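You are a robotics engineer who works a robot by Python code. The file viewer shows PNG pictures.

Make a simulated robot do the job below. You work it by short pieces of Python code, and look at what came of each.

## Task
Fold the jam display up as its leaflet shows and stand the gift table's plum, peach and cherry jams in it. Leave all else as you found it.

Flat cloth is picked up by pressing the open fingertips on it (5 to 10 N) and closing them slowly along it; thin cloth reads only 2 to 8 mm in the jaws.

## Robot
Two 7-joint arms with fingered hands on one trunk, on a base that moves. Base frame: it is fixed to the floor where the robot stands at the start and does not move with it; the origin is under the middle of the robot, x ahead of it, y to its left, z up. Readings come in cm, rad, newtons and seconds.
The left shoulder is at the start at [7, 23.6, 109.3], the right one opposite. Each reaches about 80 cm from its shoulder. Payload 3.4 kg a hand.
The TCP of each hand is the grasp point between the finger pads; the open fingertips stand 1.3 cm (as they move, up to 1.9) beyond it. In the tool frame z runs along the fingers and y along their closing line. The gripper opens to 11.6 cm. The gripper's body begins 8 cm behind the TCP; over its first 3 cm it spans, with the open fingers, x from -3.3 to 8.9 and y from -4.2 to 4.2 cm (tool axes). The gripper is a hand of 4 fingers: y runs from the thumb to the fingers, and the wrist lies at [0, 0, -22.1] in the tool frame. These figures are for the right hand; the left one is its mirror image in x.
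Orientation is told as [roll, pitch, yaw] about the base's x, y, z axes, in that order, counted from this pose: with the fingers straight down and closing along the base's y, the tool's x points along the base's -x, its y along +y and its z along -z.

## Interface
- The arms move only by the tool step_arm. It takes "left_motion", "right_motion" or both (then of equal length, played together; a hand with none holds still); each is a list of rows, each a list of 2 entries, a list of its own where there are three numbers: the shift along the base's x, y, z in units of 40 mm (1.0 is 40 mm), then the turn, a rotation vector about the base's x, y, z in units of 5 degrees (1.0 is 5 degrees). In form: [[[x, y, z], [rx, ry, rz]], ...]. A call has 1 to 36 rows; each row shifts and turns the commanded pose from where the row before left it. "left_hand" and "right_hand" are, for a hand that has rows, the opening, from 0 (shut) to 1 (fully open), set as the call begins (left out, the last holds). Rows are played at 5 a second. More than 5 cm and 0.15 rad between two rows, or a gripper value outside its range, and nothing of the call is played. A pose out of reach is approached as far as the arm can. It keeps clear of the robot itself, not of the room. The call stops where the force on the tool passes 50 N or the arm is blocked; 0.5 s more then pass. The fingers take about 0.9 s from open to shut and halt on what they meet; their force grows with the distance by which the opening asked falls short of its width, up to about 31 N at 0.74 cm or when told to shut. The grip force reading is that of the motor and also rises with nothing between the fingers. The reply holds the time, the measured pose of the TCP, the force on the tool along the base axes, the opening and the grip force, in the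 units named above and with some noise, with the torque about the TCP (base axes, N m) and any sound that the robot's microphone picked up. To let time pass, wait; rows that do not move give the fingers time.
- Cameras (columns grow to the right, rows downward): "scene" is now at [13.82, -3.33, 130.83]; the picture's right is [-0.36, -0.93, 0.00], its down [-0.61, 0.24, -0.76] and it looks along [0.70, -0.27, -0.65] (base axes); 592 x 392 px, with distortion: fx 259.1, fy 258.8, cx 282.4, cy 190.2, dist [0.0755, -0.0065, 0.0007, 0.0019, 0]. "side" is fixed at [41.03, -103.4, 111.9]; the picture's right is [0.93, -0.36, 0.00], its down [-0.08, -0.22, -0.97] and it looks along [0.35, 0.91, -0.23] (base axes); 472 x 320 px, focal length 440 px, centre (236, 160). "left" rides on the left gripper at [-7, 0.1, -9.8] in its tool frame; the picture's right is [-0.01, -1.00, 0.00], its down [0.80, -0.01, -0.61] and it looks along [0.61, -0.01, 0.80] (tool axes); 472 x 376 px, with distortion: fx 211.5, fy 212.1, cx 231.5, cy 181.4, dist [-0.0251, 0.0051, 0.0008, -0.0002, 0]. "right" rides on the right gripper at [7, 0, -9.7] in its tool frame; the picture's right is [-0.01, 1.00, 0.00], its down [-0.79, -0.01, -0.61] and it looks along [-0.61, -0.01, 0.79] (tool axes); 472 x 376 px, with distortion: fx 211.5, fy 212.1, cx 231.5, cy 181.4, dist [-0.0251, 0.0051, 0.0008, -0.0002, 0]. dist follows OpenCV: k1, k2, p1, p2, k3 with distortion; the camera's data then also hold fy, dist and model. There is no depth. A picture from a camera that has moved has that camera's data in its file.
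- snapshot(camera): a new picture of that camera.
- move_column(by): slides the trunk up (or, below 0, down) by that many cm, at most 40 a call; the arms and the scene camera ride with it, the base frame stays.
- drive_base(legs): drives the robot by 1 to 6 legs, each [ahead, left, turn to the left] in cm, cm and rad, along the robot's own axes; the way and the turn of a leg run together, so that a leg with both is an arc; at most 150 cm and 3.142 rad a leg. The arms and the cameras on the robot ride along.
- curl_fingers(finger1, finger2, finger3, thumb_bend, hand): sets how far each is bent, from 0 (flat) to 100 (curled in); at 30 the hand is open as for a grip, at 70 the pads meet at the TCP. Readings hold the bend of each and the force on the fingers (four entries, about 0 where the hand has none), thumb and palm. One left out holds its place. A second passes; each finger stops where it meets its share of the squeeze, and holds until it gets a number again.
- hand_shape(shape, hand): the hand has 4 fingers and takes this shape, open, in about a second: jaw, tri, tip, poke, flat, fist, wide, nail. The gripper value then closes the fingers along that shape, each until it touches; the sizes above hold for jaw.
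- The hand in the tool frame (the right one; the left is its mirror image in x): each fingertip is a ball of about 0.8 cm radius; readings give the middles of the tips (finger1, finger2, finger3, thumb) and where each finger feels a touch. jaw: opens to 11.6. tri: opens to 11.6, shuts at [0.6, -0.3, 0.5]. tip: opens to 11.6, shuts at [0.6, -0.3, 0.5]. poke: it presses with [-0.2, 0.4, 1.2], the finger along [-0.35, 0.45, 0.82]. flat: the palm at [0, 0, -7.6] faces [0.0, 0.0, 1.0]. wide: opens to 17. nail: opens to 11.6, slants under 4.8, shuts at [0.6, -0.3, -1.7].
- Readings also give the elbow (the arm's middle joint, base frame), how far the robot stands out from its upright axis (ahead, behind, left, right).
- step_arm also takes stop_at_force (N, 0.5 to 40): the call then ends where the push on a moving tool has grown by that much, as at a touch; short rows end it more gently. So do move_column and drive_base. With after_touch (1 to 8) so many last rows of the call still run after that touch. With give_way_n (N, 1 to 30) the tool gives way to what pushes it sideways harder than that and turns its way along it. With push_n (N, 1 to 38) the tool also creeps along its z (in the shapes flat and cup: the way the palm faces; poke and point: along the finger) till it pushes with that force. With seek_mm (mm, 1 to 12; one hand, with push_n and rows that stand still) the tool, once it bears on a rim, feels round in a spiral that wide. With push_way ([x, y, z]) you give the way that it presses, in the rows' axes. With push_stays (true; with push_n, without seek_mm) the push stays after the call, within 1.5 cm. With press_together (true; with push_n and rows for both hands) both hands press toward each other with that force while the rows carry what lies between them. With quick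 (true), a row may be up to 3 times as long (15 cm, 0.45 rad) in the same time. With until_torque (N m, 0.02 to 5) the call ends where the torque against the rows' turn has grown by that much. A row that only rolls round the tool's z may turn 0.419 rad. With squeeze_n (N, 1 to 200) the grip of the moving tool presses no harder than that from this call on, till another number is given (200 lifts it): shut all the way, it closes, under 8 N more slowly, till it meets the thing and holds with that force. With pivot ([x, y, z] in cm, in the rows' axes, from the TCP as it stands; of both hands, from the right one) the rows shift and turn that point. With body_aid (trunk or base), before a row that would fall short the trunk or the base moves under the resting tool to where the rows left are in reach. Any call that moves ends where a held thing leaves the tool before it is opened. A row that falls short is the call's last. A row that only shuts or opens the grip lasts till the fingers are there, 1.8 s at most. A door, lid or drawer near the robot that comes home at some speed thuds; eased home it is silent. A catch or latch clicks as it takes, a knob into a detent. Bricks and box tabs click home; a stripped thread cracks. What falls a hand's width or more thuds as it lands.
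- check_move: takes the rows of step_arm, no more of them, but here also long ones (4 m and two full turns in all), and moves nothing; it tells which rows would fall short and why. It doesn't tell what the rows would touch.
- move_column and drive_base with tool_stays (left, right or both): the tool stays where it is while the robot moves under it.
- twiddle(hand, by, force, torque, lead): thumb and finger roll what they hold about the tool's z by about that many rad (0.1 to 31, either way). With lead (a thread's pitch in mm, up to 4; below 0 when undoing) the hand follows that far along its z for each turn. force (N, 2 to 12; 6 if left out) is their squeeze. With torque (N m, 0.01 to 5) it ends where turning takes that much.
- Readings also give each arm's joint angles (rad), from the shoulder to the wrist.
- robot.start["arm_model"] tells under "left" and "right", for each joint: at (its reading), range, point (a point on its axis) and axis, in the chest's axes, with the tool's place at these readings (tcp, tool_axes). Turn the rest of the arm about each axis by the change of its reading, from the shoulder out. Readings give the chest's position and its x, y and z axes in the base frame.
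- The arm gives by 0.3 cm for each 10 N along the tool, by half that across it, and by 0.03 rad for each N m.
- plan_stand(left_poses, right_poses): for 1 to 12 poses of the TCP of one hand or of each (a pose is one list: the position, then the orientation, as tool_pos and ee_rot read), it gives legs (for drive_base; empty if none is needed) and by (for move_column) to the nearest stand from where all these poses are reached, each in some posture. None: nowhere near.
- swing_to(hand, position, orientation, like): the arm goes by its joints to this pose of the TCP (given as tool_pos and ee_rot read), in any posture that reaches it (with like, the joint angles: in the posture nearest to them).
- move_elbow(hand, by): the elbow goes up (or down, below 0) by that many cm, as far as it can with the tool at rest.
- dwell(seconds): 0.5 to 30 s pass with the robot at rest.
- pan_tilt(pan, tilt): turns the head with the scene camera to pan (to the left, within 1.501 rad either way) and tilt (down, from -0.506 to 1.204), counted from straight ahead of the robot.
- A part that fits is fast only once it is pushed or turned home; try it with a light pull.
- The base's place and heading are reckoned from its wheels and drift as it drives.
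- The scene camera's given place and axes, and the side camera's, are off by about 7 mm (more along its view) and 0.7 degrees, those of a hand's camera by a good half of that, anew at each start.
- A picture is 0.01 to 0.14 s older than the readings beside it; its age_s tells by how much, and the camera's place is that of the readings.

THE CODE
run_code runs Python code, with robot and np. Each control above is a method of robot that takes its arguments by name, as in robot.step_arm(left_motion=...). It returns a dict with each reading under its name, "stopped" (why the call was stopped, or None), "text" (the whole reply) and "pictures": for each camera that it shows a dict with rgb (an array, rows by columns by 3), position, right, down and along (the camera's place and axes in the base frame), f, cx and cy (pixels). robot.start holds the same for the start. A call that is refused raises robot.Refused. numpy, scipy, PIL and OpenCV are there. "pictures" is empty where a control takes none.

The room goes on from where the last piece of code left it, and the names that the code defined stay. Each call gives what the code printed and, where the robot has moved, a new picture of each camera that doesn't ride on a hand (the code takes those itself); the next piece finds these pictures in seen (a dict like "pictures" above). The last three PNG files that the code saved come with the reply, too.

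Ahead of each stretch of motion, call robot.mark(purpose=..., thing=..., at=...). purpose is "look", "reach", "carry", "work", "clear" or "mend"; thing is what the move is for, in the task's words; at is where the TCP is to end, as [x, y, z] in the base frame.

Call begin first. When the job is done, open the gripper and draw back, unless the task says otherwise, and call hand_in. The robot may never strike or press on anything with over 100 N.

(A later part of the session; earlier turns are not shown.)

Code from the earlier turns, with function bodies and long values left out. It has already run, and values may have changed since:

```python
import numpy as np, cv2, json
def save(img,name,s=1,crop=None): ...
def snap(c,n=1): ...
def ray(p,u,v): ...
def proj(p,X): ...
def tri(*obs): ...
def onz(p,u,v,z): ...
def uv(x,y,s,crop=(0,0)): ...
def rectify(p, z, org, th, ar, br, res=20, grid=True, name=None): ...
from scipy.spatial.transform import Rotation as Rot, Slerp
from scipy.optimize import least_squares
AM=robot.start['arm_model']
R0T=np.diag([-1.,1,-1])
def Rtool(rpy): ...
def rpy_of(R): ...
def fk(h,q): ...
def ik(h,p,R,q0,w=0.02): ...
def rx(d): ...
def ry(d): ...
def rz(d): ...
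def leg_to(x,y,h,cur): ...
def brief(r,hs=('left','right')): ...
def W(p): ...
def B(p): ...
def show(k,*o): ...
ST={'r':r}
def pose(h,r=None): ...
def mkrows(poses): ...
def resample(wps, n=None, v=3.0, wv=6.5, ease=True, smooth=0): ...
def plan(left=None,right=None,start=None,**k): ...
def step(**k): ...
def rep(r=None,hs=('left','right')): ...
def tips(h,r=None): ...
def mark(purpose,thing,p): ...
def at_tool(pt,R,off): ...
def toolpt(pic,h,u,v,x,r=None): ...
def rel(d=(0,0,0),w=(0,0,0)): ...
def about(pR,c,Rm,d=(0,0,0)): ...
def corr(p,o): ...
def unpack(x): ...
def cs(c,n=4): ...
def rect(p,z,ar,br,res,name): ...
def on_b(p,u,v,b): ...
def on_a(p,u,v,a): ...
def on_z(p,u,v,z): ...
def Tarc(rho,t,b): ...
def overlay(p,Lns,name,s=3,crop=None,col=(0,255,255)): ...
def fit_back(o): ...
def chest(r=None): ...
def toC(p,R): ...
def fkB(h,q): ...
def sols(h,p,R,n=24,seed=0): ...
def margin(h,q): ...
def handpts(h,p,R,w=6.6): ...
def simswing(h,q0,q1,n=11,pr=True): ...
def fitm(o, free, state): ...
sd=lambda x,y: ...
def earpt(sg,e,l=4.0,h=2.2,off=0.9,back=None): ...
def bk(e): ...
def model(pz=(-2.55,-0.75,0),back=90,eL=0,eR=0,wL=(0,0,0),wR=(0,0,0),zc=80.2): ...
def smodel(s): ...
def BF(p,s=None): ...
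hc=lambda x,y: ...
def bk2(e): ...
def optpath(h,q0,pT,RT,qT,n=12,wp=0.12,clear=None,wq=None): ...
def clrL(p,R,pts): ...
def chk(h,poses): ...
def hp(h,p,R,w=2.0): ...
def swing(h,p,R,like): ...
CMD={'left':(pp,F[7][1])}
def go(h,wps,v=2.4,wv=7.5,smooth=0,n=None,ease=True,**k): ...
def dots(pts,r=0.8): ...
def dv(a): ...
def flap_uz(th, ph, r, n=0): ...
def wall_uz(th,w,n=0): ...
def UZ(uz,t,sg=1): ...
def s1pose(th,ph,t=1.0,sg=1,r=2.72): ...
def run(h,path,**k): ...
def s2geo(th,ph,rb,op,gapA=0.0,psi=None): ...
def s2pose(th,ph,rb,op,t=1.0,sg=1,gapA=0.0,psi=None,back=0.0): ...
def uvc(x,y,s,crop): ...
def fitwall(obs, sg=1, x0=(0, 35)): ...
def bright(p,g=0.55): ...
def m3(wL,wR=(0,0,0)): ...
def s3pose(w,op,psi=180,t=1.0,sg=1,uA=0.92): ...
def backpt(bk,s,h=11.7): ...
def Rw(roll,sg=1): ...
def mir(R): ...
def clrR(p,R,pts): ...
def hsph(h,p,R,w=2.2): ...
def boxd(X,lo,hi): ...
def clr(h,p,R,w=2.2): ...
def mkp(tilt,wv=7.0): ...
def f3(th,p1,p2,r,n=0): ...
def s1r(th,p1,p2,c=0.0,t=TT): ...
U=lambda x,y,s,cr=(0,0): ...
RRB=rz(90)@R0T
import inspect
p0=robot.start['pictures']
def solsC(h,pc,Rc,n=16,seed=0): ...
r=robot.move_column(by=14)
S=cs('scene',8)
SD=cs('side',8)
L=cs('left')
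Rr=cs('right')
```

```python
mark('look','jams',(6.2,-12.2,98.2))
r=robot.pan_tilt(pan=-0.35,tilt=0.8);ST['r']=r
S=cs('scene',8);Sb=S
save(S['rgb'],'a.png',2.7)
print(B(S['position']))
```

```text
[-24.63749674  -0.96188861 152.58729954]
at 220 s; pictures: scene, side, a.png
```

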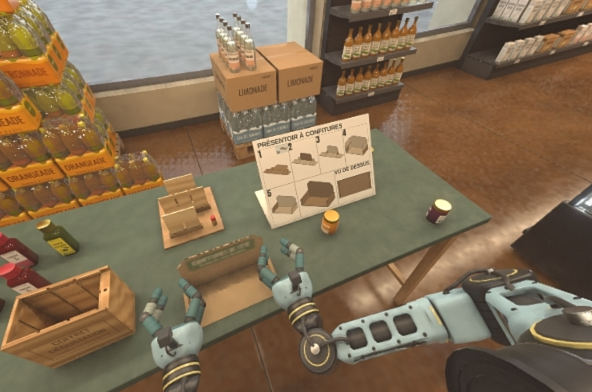

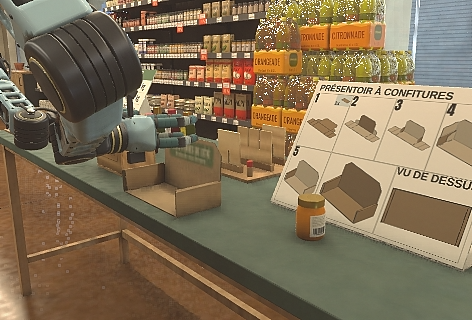

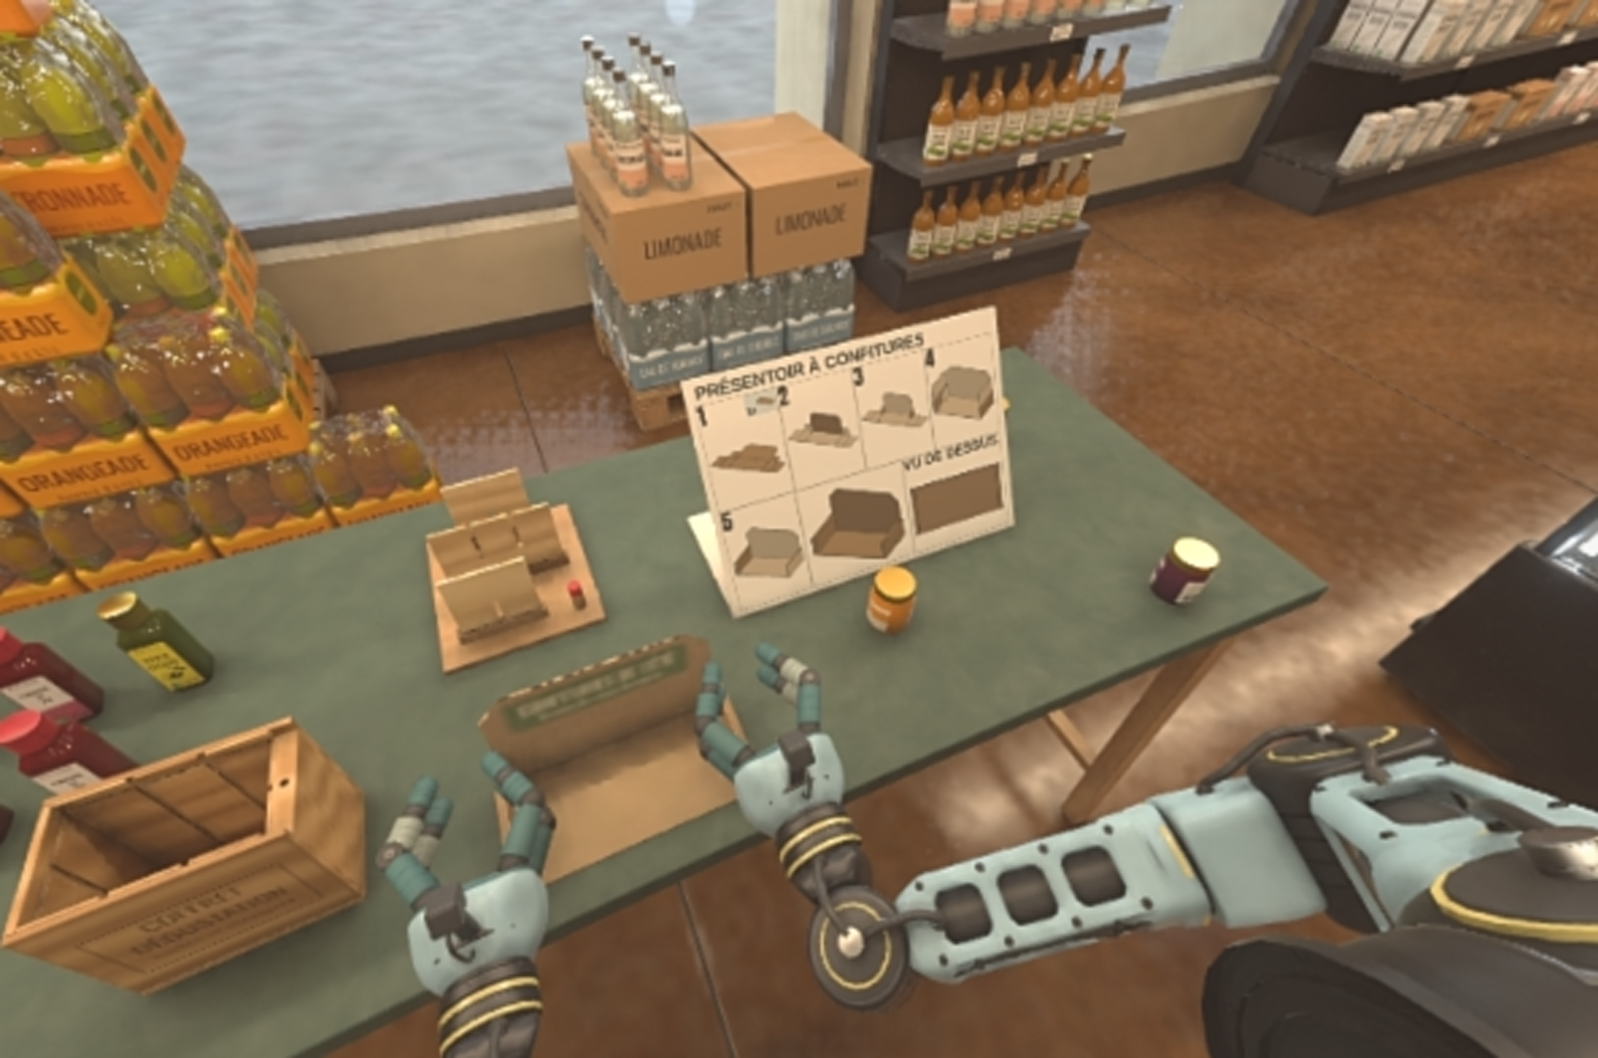

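```python
S=cs('scene',16);Sb=S
save(S['rgb'],'a.png',10,(350,105,470,235))
print('sliver',on_z(S,*U(1008,404,2.7),87.35))
print('purple',on_z(S,*U(1196,553,2.7),87.35),'orange',on_z(S,*U(895,580,2.7),87.35))
for nm_,(x,y) in dict(FR=(1326,589),BR=(1017,348),leafBR=(1015,526),leafBL=(737,617)).items(): print(nm_,on_z(S,*U(x,y,2.7),80.1))
for nm_,(x,y) in dict(fr1=(1382,662),fr2=(1500,780),pal=(640,432),shelf=(900,312),shelf2=(1078,268),leg=(1070,820)).items(): print(nm_,on_z(S,*U(x,y,2.7),0))
```

```text
sliver [ 40.28 -69.72  87.35]
purple [  6.93 -71.39  87.35] orange [ 17.41 -36.32  87.35]
FR [ -0.14 -88.71  80.1 ]
BR [ 60.82 -89.31  80.1 ]
leafBR [ 23.87 -60.72  80.1 ]
leafBL [ 24.85 -18.87  80.1 ]
fr1 [   6.47 -177.11    0.  ]
fr2 [ -21.62 -170.87    0.  ]
pal [164.9  -37.35   0.  ]
shelf [ 197.49 -160.15    0.  ]
shelf2 [ 196.8  -250.91    0.  ]
leg [  4.12 -83.34   0.  ]
at 220 s; pictures: a.png
```

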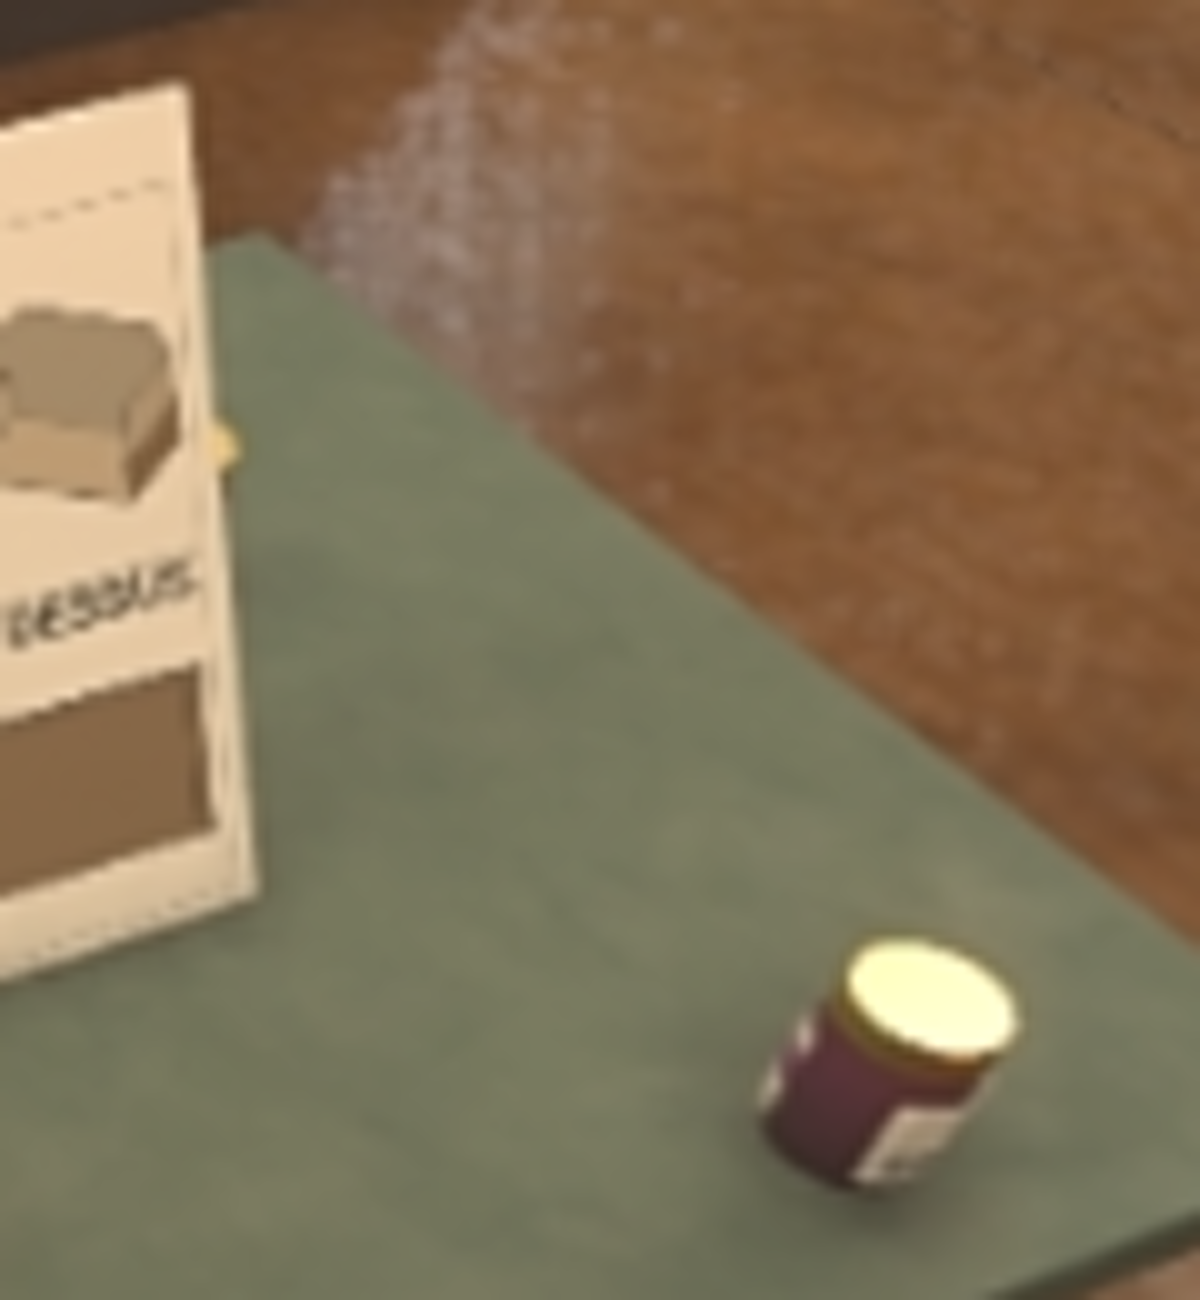

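```python
pl_=p0['left']
for z in (15,25,35):
    print(z,[onz(pl_,*U(x,y,1.7),z).round(1).tolist() for x,y in [(435,186),(350,250),(525,255),(358,205),(512,205)]])
def baseW(r=None):
    r=r or ST['r'];x,y,h=r['robot x, y, heading'];p=B([x,y,0]);return np.array([p[0],p[1],h-np.radians(19.65)])
cur=baseW();print(cur,np.degrees(cur[2]))
def arc(c,leg,n=30):
    out=[]
    for t in np.linspace(0,1,n):
        u,v,w=np.array(leg)*t
        M=np.eye(2) if abs(w)<1e-9 else np.array([[np.sin(w)/w,-(1-np.cos(w))/w],[(1-np.cos(w))/w,np.sin(w)/w]])
        d=np.array([[np.cos(c[2]),-np.sin(c[2])],[np.sin(c[2]),np.cos(c[2])]])@M@[u,v]
        out.append([c[0]+d[0],c[1]+d[1],c[2]+w])
    return np.array(out)
def baseclear(P,hl=29,hw=25,rc=8):
    obs=[(a,b) for a in (1.5,6) for b in (-86,-81.3)]+[(a,-85) for a in range(8,60,3)]
    out=[]
    for x,y,h in P:
        d=(np.array(obs)-[x,y])@np.array([[np.cos(h),-np.sin(h)],[np.sin(h),np.cos(h)]])
        q=np.abs(d)-[hl-rc,hw-rc]
        out.append((np.linalg.norm(np.maximum(q,0),axis=1)+np.minimum(q.max(1),0)-rc).min())
    return np.array(out)
for mid,end in [((-40,-82,0),(20,-122,82)),((-41,-88,5),(22,-122,85)),((-41,-90,0),(22,-121,85))]:
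    c=cur;legs=[]
    for w_ in (mid,end):
        t_=(w_[0],w_[1],np.radians(w_[2]));lg=leg_to(*t_,c);P=arc(c,lg);legs.append(lg)
        print(np.round(lg,2),'min clear',baseclear(P).min().round(1),'end',baseclear(P)[-1].round(1),'amin',P[:,0].min().round(0),'bmin',P[:,1].min().round(0));c=t_
```

```text
15 [[23.4, 0.8, 15.0], [5.4, 23.0, 15.0], [4.3, -26.0, 15.0], [18.3, 20.1, 15.0], [18.7, -19.3, 15.0]]
25 [[26.7, 2.0, 25.0], [10.8, 21.7, 25.0], [9.8, -21.8, 25.0], [22.3, 19.1, 25.0], [22.6, -15.9, 25.0]]
35 [[30.1, 3.1, 35.0], [16.2, 20.4, 35.0], [15.3, -17.6, 35.0], [26.2, 18.1, 35.0], [26.5, -12.5, 35.0]]
[-36.79791668   2.55967453  -0.0649572 ] -3.721773295363112
[ -0.45 -84.63   0.06] min clear 12.5 end 12.5 amin -40.0 bmin -82.0
[ 20.77 -75.86   1.43] min clear 2.2 end 4.8 amin -40.0 bmin -122.0
[ -5.22 -90.59   0.15] min clear 12.8 end 13.5 amin -41.0 bmin -88.0
[ 22.27 -74.49   1.4 ] min clear 3.6 end 5.6 amin -41.0 bmin -123.0
[ -1.19 -92.66   0.06] min clear 13.2 end 13.5 amin -41.0 bmin -90.0
[ 28.   -71.83   1.48] min clear 3.5 end 4.6 amin -41.0 bmin -123.0
at 220 s; pictures: none, as the robot has not moved
```

```python
c=cur;legs=[]
for w_ in [(-42,-94,6),(22,-123.5,85)]:
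    t_=(w_[0],w_[1],np.radians(w_[2]));lg=leg_to(*t_,c);P=arc(c,lg);legs.append(lg)
    cl=baseclear(P,27,23);print(np.round(lg,2),'min clear',cl.min().round(1),'end',cl[-1].round(1),'amin',P[:,0].min().round(0),'bmin',P[:,1].min().round(0));c=t_
assert cl.min()>6
mark('reach','plum and cherry jams',(38,-81,98.2))
r=robot.drive_base(legs=legs);ST['r']=r;rep();print(baseW(),np.degrees(baseW()[2]))
S=cs('scene',8);L=cs('left',8);Rr=cs('right',8);Sc,Lc,Rc_=S,L,Rr
save(S['rgb'],'a.png',2.7);save(np.hstack([L['rgb'],Rr['rgb']]),'c.png',1.7)
```

```text
[ -7.13 -96.55   0.17] min clear 15.8 end 17.1 amin -42.0 bmin -94.0
[ 25.81 -71.89   1.38] min clear 8.1 end 9.5 amin -42.0 bmin -125.0
t 229.1 stopped None chest z 130.9
left [ 13.   -77.41  97.38] z [-0.01  1.   -0.01] y [-1.   -0.01 -0.01] F [ 0.1 -0.1 -0.1] w 3.29 ff [0.0, 0.0, 0.0, 0.0, 0.0, 0.1] q [ 0.43  0.65 -1.63  1.89 -1.16 -1.53 -2.81] elb [ -14. -102.  109.]
right [ 36.45 -77.04  98.24] z [-0.01  1.   -0.  ] y [1.   0.01 0.04] F [ 1.   0.9 -0.3] w 3.27 ff [0.0, 0.1, 0.0, 0.0, 0.1, 0.1] q [ 0.43  0.75 -1.57  1.94 -1.19 -1.37 -2.83] elb [  64. -106.  111.]
   cut short : leg 2
[  22.68937556 -120.57516442    1.5290428 ] 87.60769924849012
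at 229 s; pictures: scene, side, a.png, c.png
```

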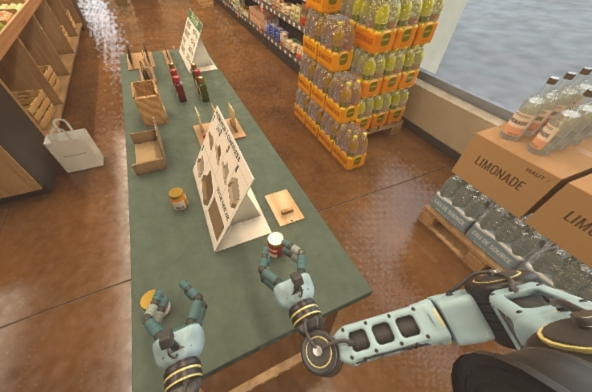

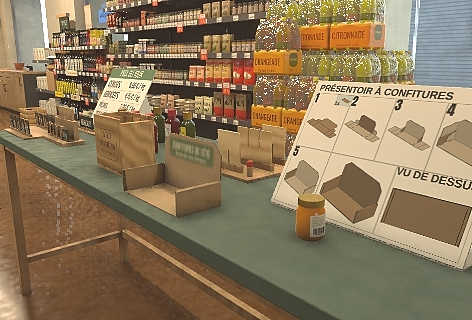

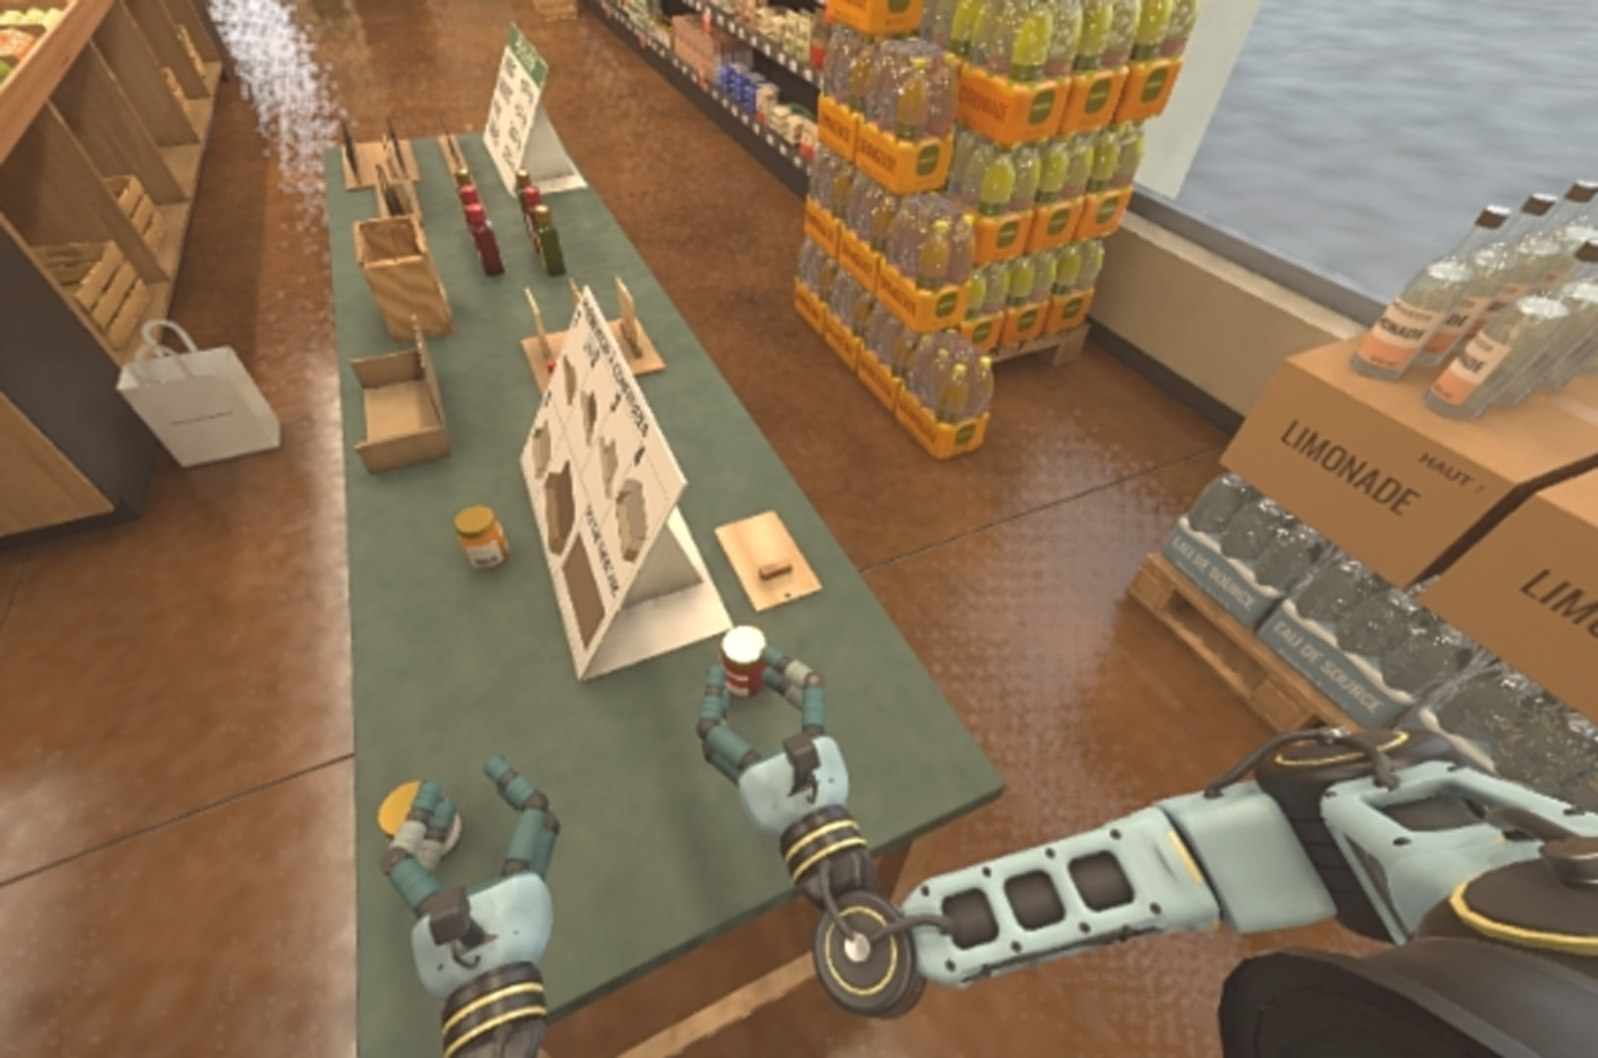

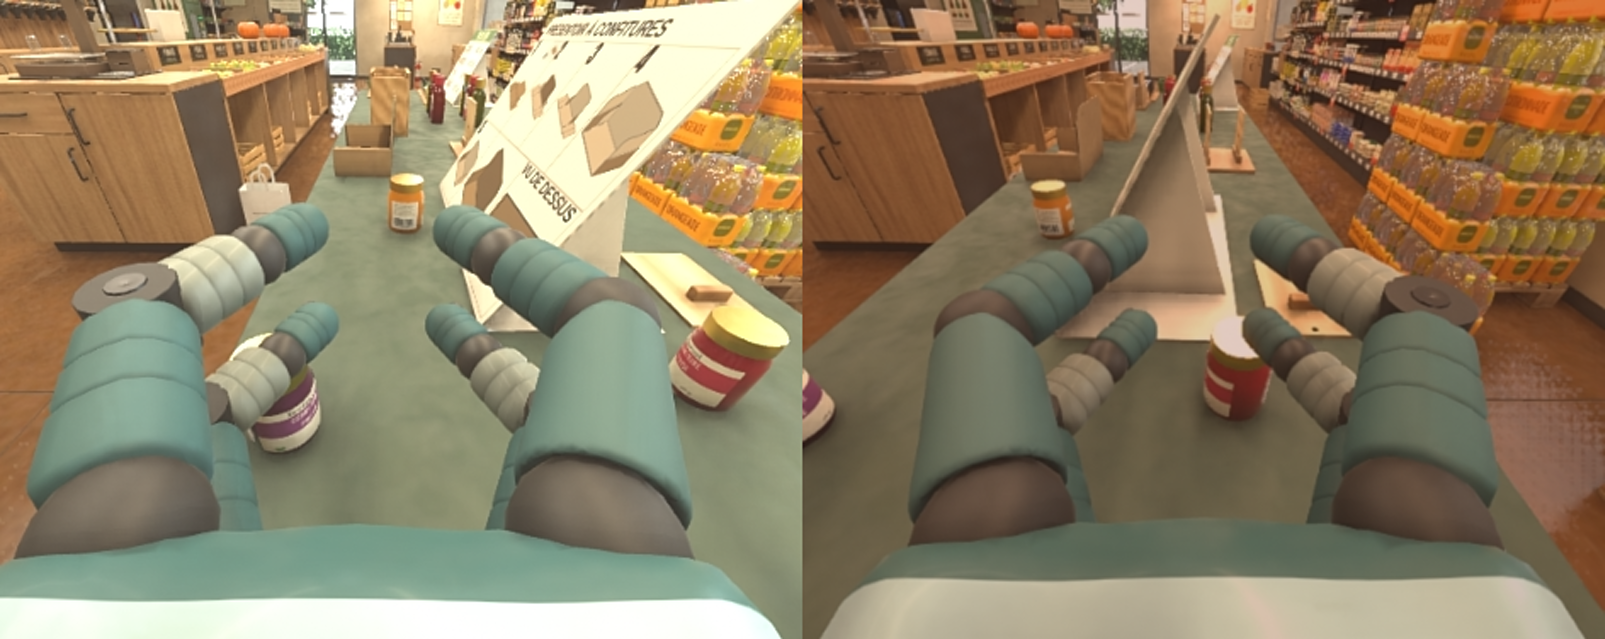

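```python
t_=r['text'];print(t_[:300]);print('...');print(t_[-700:])
for nm_,(x,y) in dict(BR=(1003,790),leafBR=(582,681),leafFoot=(733,630),edge1=(357,1000),edge2=(350,600),edge3=(326,150),endedge=(560,1010)).items(): print(nm_,on_z(S,*U(x,y,2.7),80.1))
print('red',on_z(S,*U(743,643,2.7),87.35),'orange',on_z(S,*U(474,521,2.7),87.35))
L=cs('left',16);Rr=cs('right',16)
save(L['rgb'],'a.png',10,(380,165,472,255));save(L['rgb'],'b.png',10,(120,185,210,280));save(Rr['rgb'],'c.png',10,(215,170,305,260))
```

```text
t: 229.1
left_tool_pos: [90.44, -77.48, 97.38]
left_ee_rot: [-1.133, -1.558, 3.056]
left_ft_force: [0.1, -0.1, -0.1]
left_torque: [0.0, 0.04, -0.02]
left_width: 3.29
left_finger_force: 0.1
left_shape: jaw
left_bend: [59.0, 59.0, 59.0, 59.0]
left_finger forces: [0.0, 0.0, 0.0, 0.0, 0.0, 0.1]
left_fin
...
_torque: [-0.01, 0.01, -0.08]
right_width: 3.27
right_finger_force: 0.0
right_shape: jaw
right_bend: [59.0, 59.0, 59.0, 59.0]
right_finger forces: [0.0, 0.1, 0.0, 0.0, 0.1, 0.1]
right_fingertips: [[1.88, 2.35, 0.4], [-1.87, 2.35, 0.32], [-1.86, -2.49, 0.4], [1.94, -2.43, 0.35]]
right_joint angles: [0.428, 0.752, -1.573, 1.943, -1.189, -1.368, -2.831]
right_elbow: [147.96, -87.42, 111.11]
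trunk travel left (down, up): [-81.7, 12.3]
robot x, y, heading: [114.08, -114.87, 1.872]
stands out: [45.7, 26.3, 44.0, 46.2]
chest position: [114.08, -114.72, 130.9]
chest axes: [[-0.2972, 0.9548, -0.001], [-0.9548, -0.2972, -0.0004], [-0.0007, 0.0009, 1.0]]
head pan, tilt: [-0.349, 0.798]
cut short: leg 2
BR [ 60.37 -88.75  80.1 ]
leafBR [ 22.72 -59.78  80.1 ]
leafFoot [ 41.5  -59.85  80.1 ]
edge1 [ -0.51 -82.31  80.1 ]
edge2 [ -1.63 -36.77  80.1 ]
edge3 [ -5.04 131.3   80.1 ]
endedge [ 14.83 -89.82  80.1 ]
red [ 40.34 -66.71  87.35] orange [ 15.28 -36.25  87.35]
at 229 s; pictures: a.png, b.png, c.png
```

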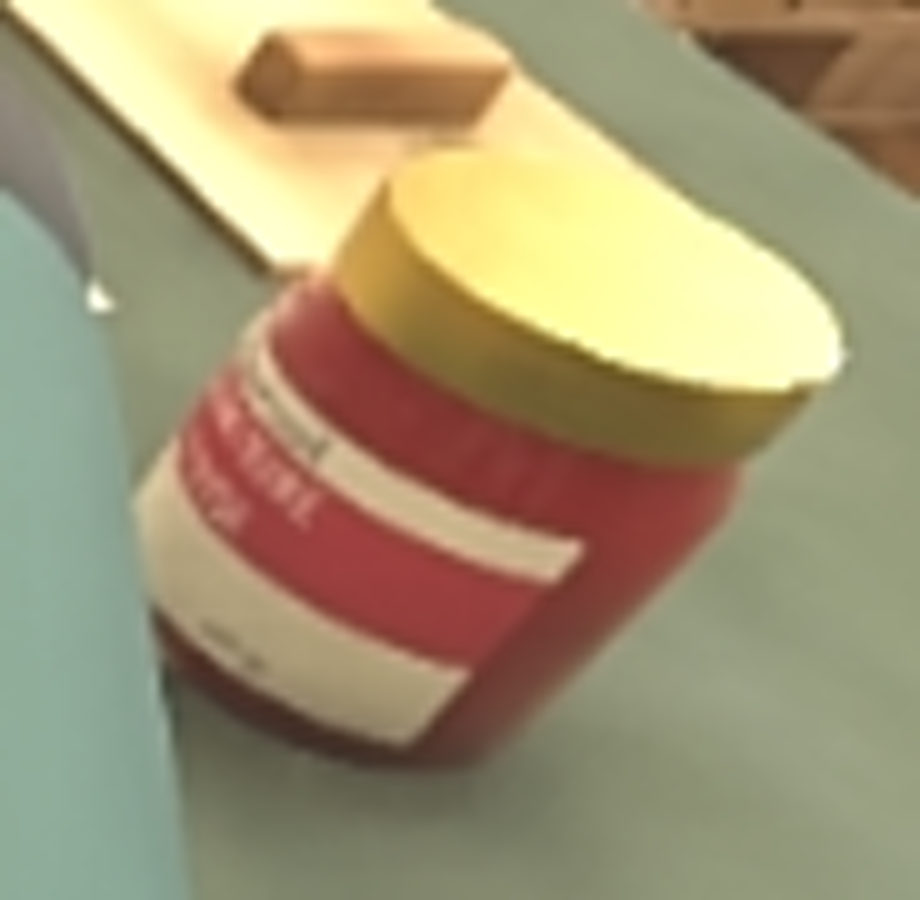

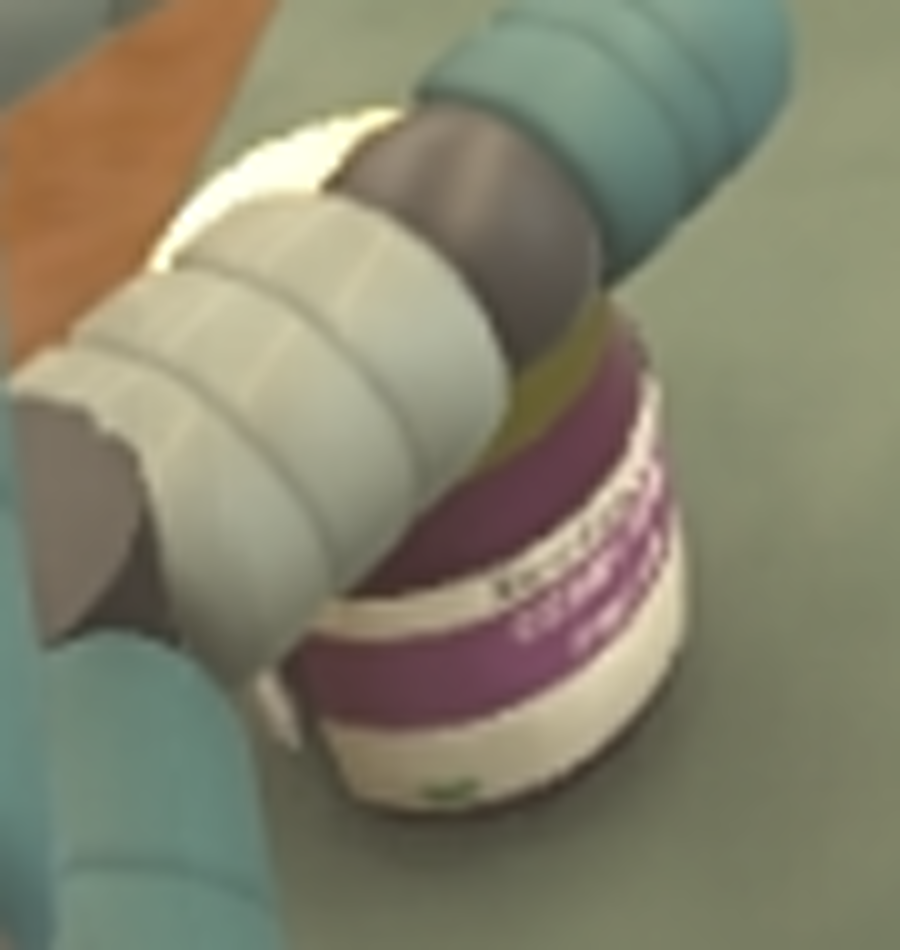

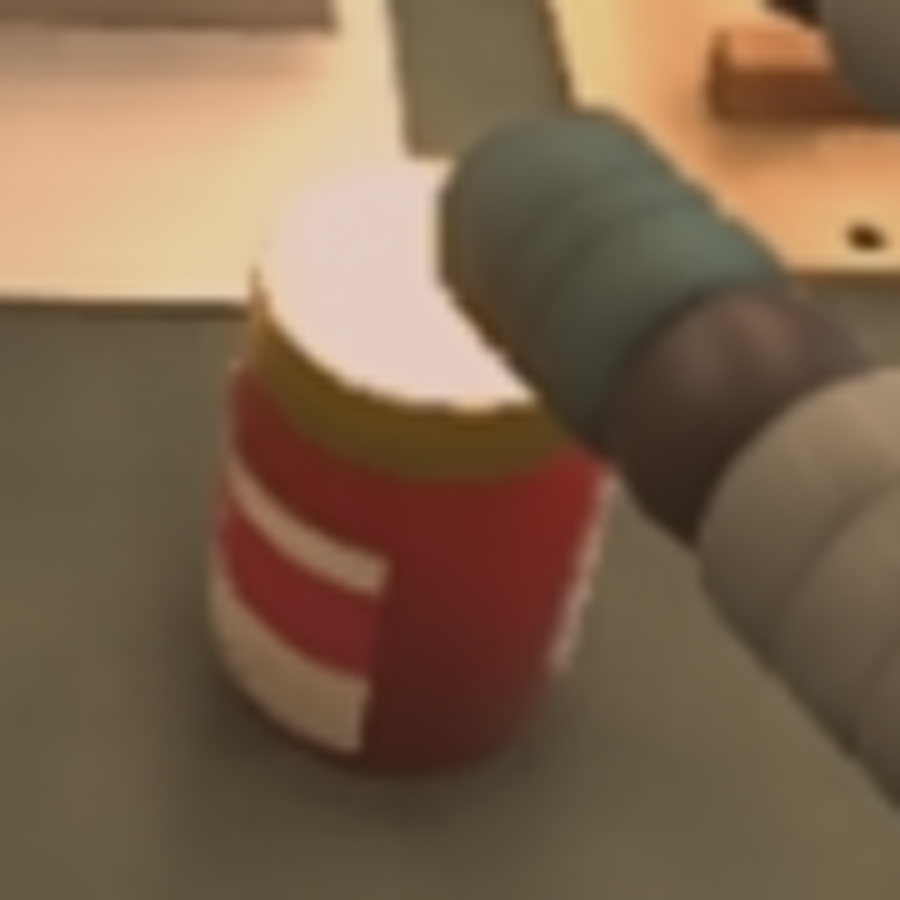

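```python
def circ(c,r,z,n=120):
    t=np.linspace(0,2*np.pi,n+1);return np.c_[c[0]+r*np.cos(t),c[1]+r*np.sin(t),np.full(n+1,z)]
def Wn(P): return np.array([W(p) for p in P])
def cdist(pic,P,uv):
    q=proj(pic,Wn(P));a=q[:-1];d=q[1:]-a
    t=np.clip(((uv-a)*d).sum(1)/(d*d).sum(1),0,1);return np.linalg.norm(a+t[:,None]*d-uv,axis=1).min()
crA=(380,165,472,255);crB=(120,185,210,280);crC=(215,170,305,260)
red_obs=[(L,'top',[U(x,y,10,crA) for x,y in [(388,185),(430,150),(520,150),(720,215),(810,285),(843,350),(790,388),(650,372),(500,310),(410,240)]]),
 (L,'lidb',[U(x,y,10,crA) for x,y in [(335,290),(400,355),(500,415),(620,460),(720,462)]]),
 (L,'bot',[U(x,y,10,crA) for x,y in [(200,685),(290,742),(380,768),(450,766)]]),
 (Rr,'top',[U(x,y,10,crC) for x,y in [(260,260),(285,200),(350,165),(300,350),(380,397),(470,410),(535,400)]]),
 (Rr,'lidb',[U(x,y,10,crC) for x,y in [(290,425),(370,472),(470,486),(560,465)]]),
 (Rr,'bot',[U(x,y,10,crC) for x,y in [(250,715),(320,757),(400,775),(480,757)]])]
def jres(x,obs):
    a,b,rl,zt,hl,rb=x
    C=dict(top=circ((a,b),rl,zt,60),lidb=circ((a,b),rl,zt-hl,60),bot=circ((a,b),rb,80.15,60))
    return np.array([cdist(p,C[k],np.array(u)) for p,k,us in obs for u in us])
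s=least_squares(jres,[40.3,-66.7,2.6,87.35,1.2,2.6],args=(red_obs,));print(s.x.round(2),np.abs(s.fun).mean().round(2));JR=s.x.copy()
pur_obs=[(L,'top',[U(x,y,10,crB) for x,y in [(155,268),(200,195),(290,135),(390,110)]]),
 (L,'lidb',[U(x,y,10,crB) for x,y in [(480,468),(560,405),(603,335)]]),
 (L,'bot',[U(x,y,10,crB) for x,y in [(400,822),(480,822),(580,772),(660,690)]])]
s=least_squares(lambda x:jres(np.r_[x,JR[2:]],pur_obs),[6,-71]);print(s.x.round(2),np.abs(s.fun).mean().round(2));JP=np.r_[s.x,JR[2:]]
def jarM(J,k='a'):
    return {k+'1':circ(J[:2],J[2],J[3],36),k+'2':circ(J[:2],J[2],J[3]-J[4],36),k+'3':circ(J[:2],J[5],80.15,36)}
MM={**jarM(JR,'a'),**jarM(JP,'b')}
overlay(L,MM,'a.png',4,(110,160,472,290));overlay(S,MM,'b.png',6,(125,220,300,330));overlay(Rr,MM,'c.png',4,(0,160,320,290))
```

```text
[ 40.34 -66.5    2.5   87.5    1.21   2.33] 1.56
[  5.62 -70.6 ] 0.88
at 229 s; pictures: a.png, b.png, c.png
```

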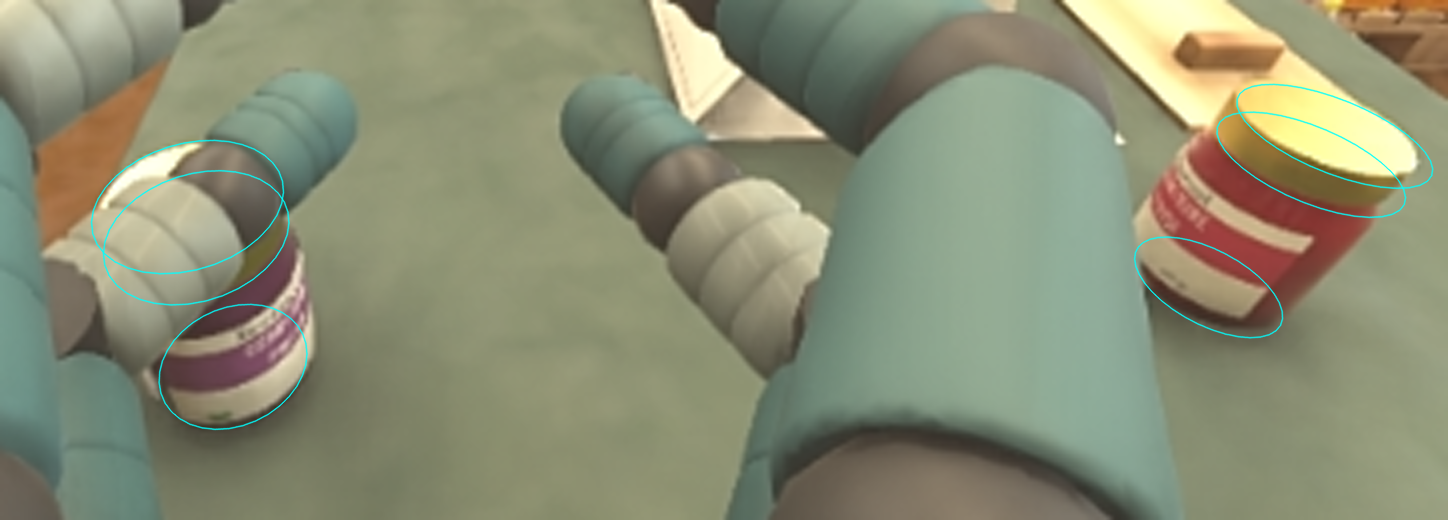

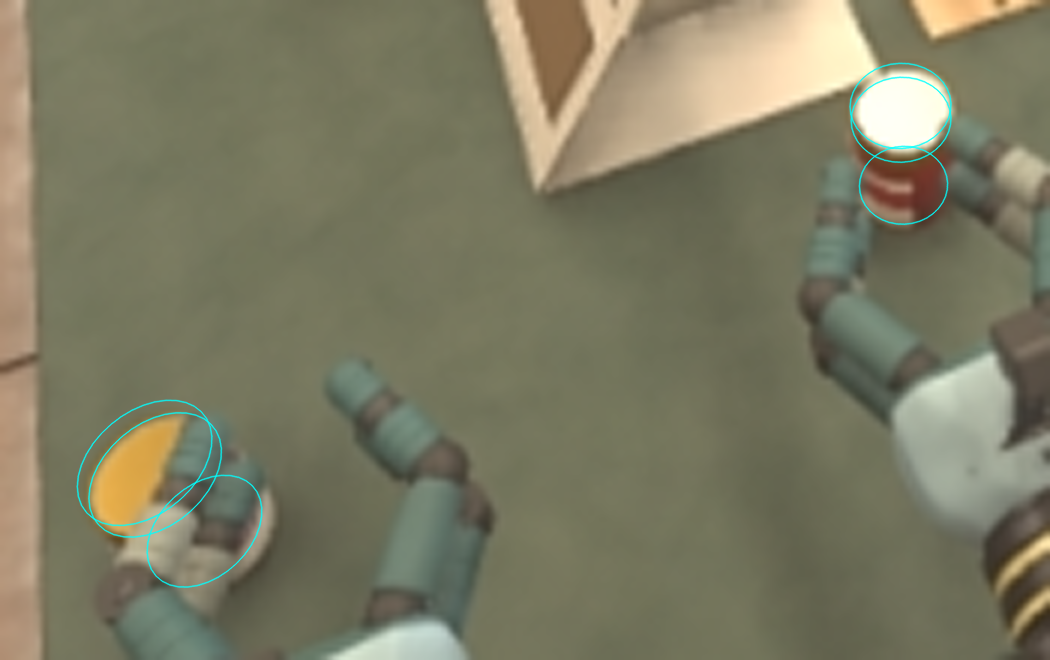

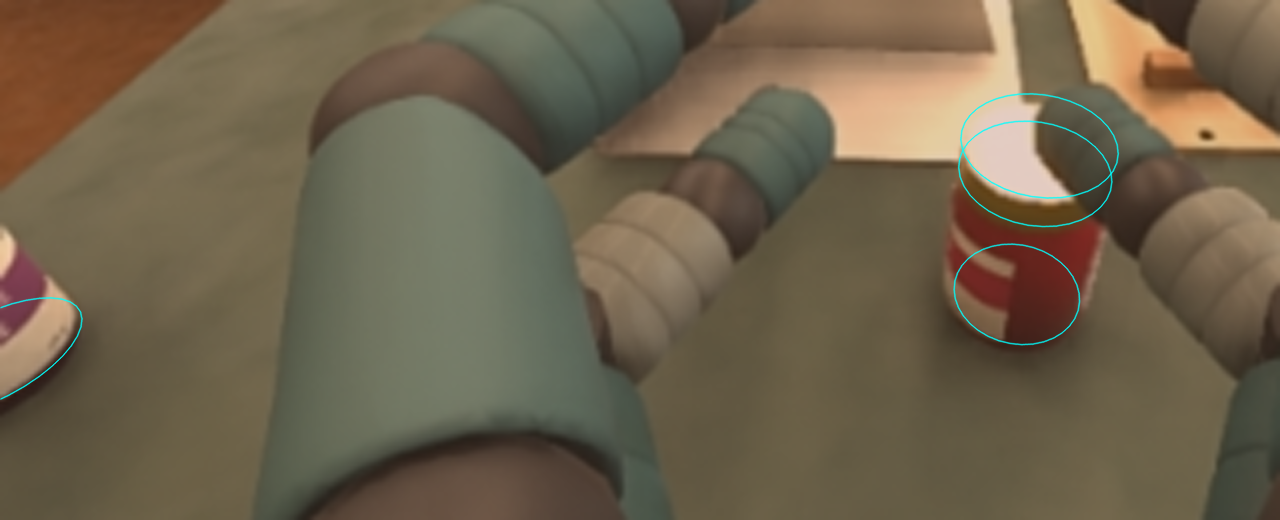

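```python
CMD['left']=pose('left');CMD['right']=pose('right')
print(rx(90).round(1))
def vert(h,cam_az,tilt=0,tilt_az=0):
    # fingers down, hand camera toward cam_az, wrist leaning by tilt toward tilt_az
    R=rz(cam_az-180 if h=='right' else cam_az)@R0T
    ax=np.array([-np.sin(np.radians(tilt_az)),np.cos(np.radians(tilt_az)),0])
    return Rot.from_rotvec(ax*np.radians(tilt)).as_matrix()@R
RgR=vert('right',270,12,270);RgL=vert('left',246)
print(RgR.round(2),RgL.round(2))
gR=np.array([40.35,-66.55,84.45])-0.45*RgR[:,2];gL=np.array([5.7,-70.8,84.45])-0.45*RgL[:,2]
preR=gR-7.5*RgR[:,2];preL=gL-7.5*RgL[:,2]
def sweep(h,start,pT,RT,sign,n=28,mid=None,lead=1.0):
    p0_,R0_=start
    z0,z1=R0_[:,2],RT[:,2];ax=np.cross(z0,z1);an=np.arctan2(np.linalg.norm(ax),z0@z1);ax/=np.linalg.norm(ax)+1e-12
    D=(Rot.from_rotvec(ax*an).as_matrix()@R0_).T@RT;ph=np.degrees(np.arctan2(D[1,0],D[0,0]))
    if sign and ph*sign<0: ph+=360*sign
    w=np.ones(n);w[0]=w[-1]=0.4;w[1]=w[-2]=0.8;u=np.cumsum(w)/w.sum()
    mid=(p0_+pT)/2 if mid is None else np.array(mid,float)
    out=[]
    for t in u:
        p=(1-t)**2*p0_+2*t*(1-t)*mid+t*t*pT
        out.append((p,Rot.from_rotvec(ax*an*t**lead).as_matrix()@R0_@rz(ph*t)))
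    return out
pthR=sweep('right',CMD['right'],preR,RgR,+1,mid=(41,-75,101));pthL=sweep('left',CMD['left'],preL,RgL,-1,mid=(6,-73,101))
print(chk('right',[CMD['right']]+pthR));print(chk('left',[CMD['left']]+pthL))
for h,pt,J in (('right',pthR,JR),('left',pthL,JP)):
    print(h,max(np.linalg.norm(r_[1])*5 for r_ in mkrows([CMD[h]]+pt)))
    for p,R in pt[::3]:
        X,rr_=hsph(h,p,R,4.9)
        print(p.round(1),'bmax %.1f zmin %.1f'%((X[:,1]+rr_).max(),(X[:,2]-rr_).min()),'cam',X[16].round(0))
```

```text
[[ 1.  0.  0.]
 [ 0.  0. -1.]
 [ 0.  1.  0.]]
[[-0.   -1.    0.  ]
 [-0.98  0.    0.21]
 [-0.21  0.   -0.98]] [[ 0.41  0.91  0.  ]
 [ 0.91 -0.41  0.  ]
 [ 0.    0.   -1.  ]]
['every row is in reach']
['every row is in reach']
right 7.528522442865934
[ 36.6 -77.   98.3] bmax -75.5 zmin 92.8 cam [ 37. -86. 106.]
[ 37.5 -76.5  98.7] bmax -74.5 zmin 94.4 cam [ 40. -85. 107.]
[ 38.3 -75.8  98.9] bmax -73.0 zmin 93.5 cam [ 43. -83. 107.]
[ 39.  -75.   98.8] bmax -71.3 zmin 93.0 cam [ 46. -82. 106.]
[ 39.5 -74.1  98.3] bmax -69.8 zmin 93.0 cam [ 47. -81. 105.]
[ 40.  -73.1  97.6] bmax -68.2 zmin 92.7 cam [ 47. -81. 103.]
[ 40.3 -72.   96.6] bmax -66.6 zmin 92.2 cam [ 47. -81. 102.]
[ 40.4 -70.7  95.2] bmax -65.6 zmin 91.9 cam [ 45. -80. 101.]
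[ 40.4 -69.3  93.6] bmax -65.3 zmin 91.2 cam [ 42. -79. 100.]
[ 40.4 -68.2  92.2] bmax -64.6 zmin 90.4 cam [ 40. -78. 100.]
left 6.776242797137502
[ 12.8 -77.3  97.5] bmax -75.8 zmin 92.0 cam [ 12. -87. 105.]
[ 11.4 -76.4  98.1] bmax -74.3 zmin 93.7 cam [  9. -84. 107.]
[ 10.1 -75.5  98.4] bmax -72.4 zmin 93.2 cam [  6. -82. 107.]
[  8.9 -74.6  98.4] bmax -70.6 zmin 92.9 cam [  3. -80. 107.]
[  8.  -73.8  98.1] bmax -69.0 zmin 93.0 cam [  1. -79. 106.]
[  7.2 -73.1  97.5] bmax -68.0 zmin 93.2 cam [ -0. -79. 105.]
[  6.5 -72.4  96.6] bmax -66.6 zmin 92.8 cam [ -1. -79. 104.]
[  6.1 -71.8  95.3] bmax -65.8 zmin 92.4 cam [ -0. -79. 103.]
[  5.8 -71.2  93.7] bmax -65.8 zmin 91.8 cam [  1. -78. 102.]
[  5.7 -70.8  92.4] bmax -65.3 zmin 91.0 cam [  3. -78. 102.]
at 229 s; pictures: scene, side
```

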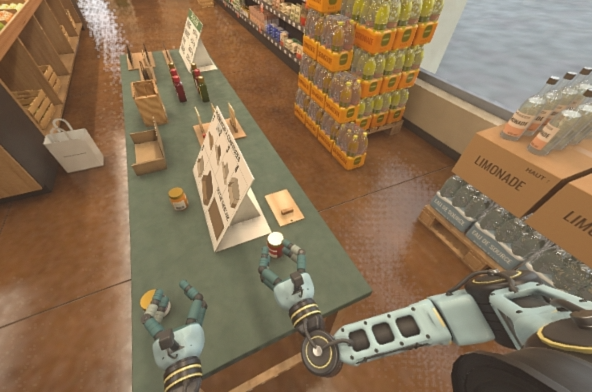

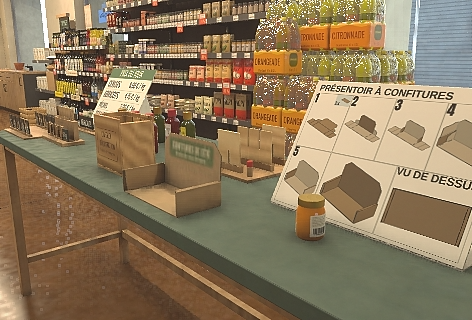

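```python
def run2(pl_,pr_,**k):
    r=step(left_motion=mkrows([CMD['left']]+list(pl_)),right_motion=mkrows([CMD['right']]+list(pr_)),**k)
    for h,pt in (('left',pl_),('right',pr_)): CMD[h]=pt[-1] if r['stopped'] is None else pose(h)
    return r
mark('reach','plum and cherry jams',gR)
r=run2(pthL,pthR,left_hand=0.72,right_hand=0.72);rep()
L=cs('left',8);Rr=cs('right',8);Ld,Rd=L,Rr
overlay(L,jarM(JP),'a.png',2.5);overlay(Rr,jarM(JR),'b.png',2.5)
```

```text
t 235.2 stopped None chest z 130.99
left [  5.82 -70.91  92.31] z [-0. -0. -1.] y [ 0.91 -0.41 -0.  ] F [-0.3  0.7  0.5] w 8.06 ff [0.0, 0.0, 0.1, 0.0, 0.0, 0.0] q [ 0.55  0.43 -0.61  1.56  0.65 -1.78 -1.39] elb [-10. -97. 111.]
right [ 40.43 -68.3   92.14] z [ 0.    0.21 -0.98] y [-1.  0. -0.] F [0.4 0.4 0.8] w 8.19 ff [0.0, 0.1, 0.0, 0.1, 0.0, 0.1] q [ 0.5   0.31 -0.58  1.55  0.42 -1.63 -1.07] elb [  54. -100.  109.]
   left joints allow a turn about the tool's z of : [1.745, -3.316]
   right joints allow a turn about the tool's z of : [2.269, -2.269]
at 235 s; pictures: scene, side, a.png, b.png
```

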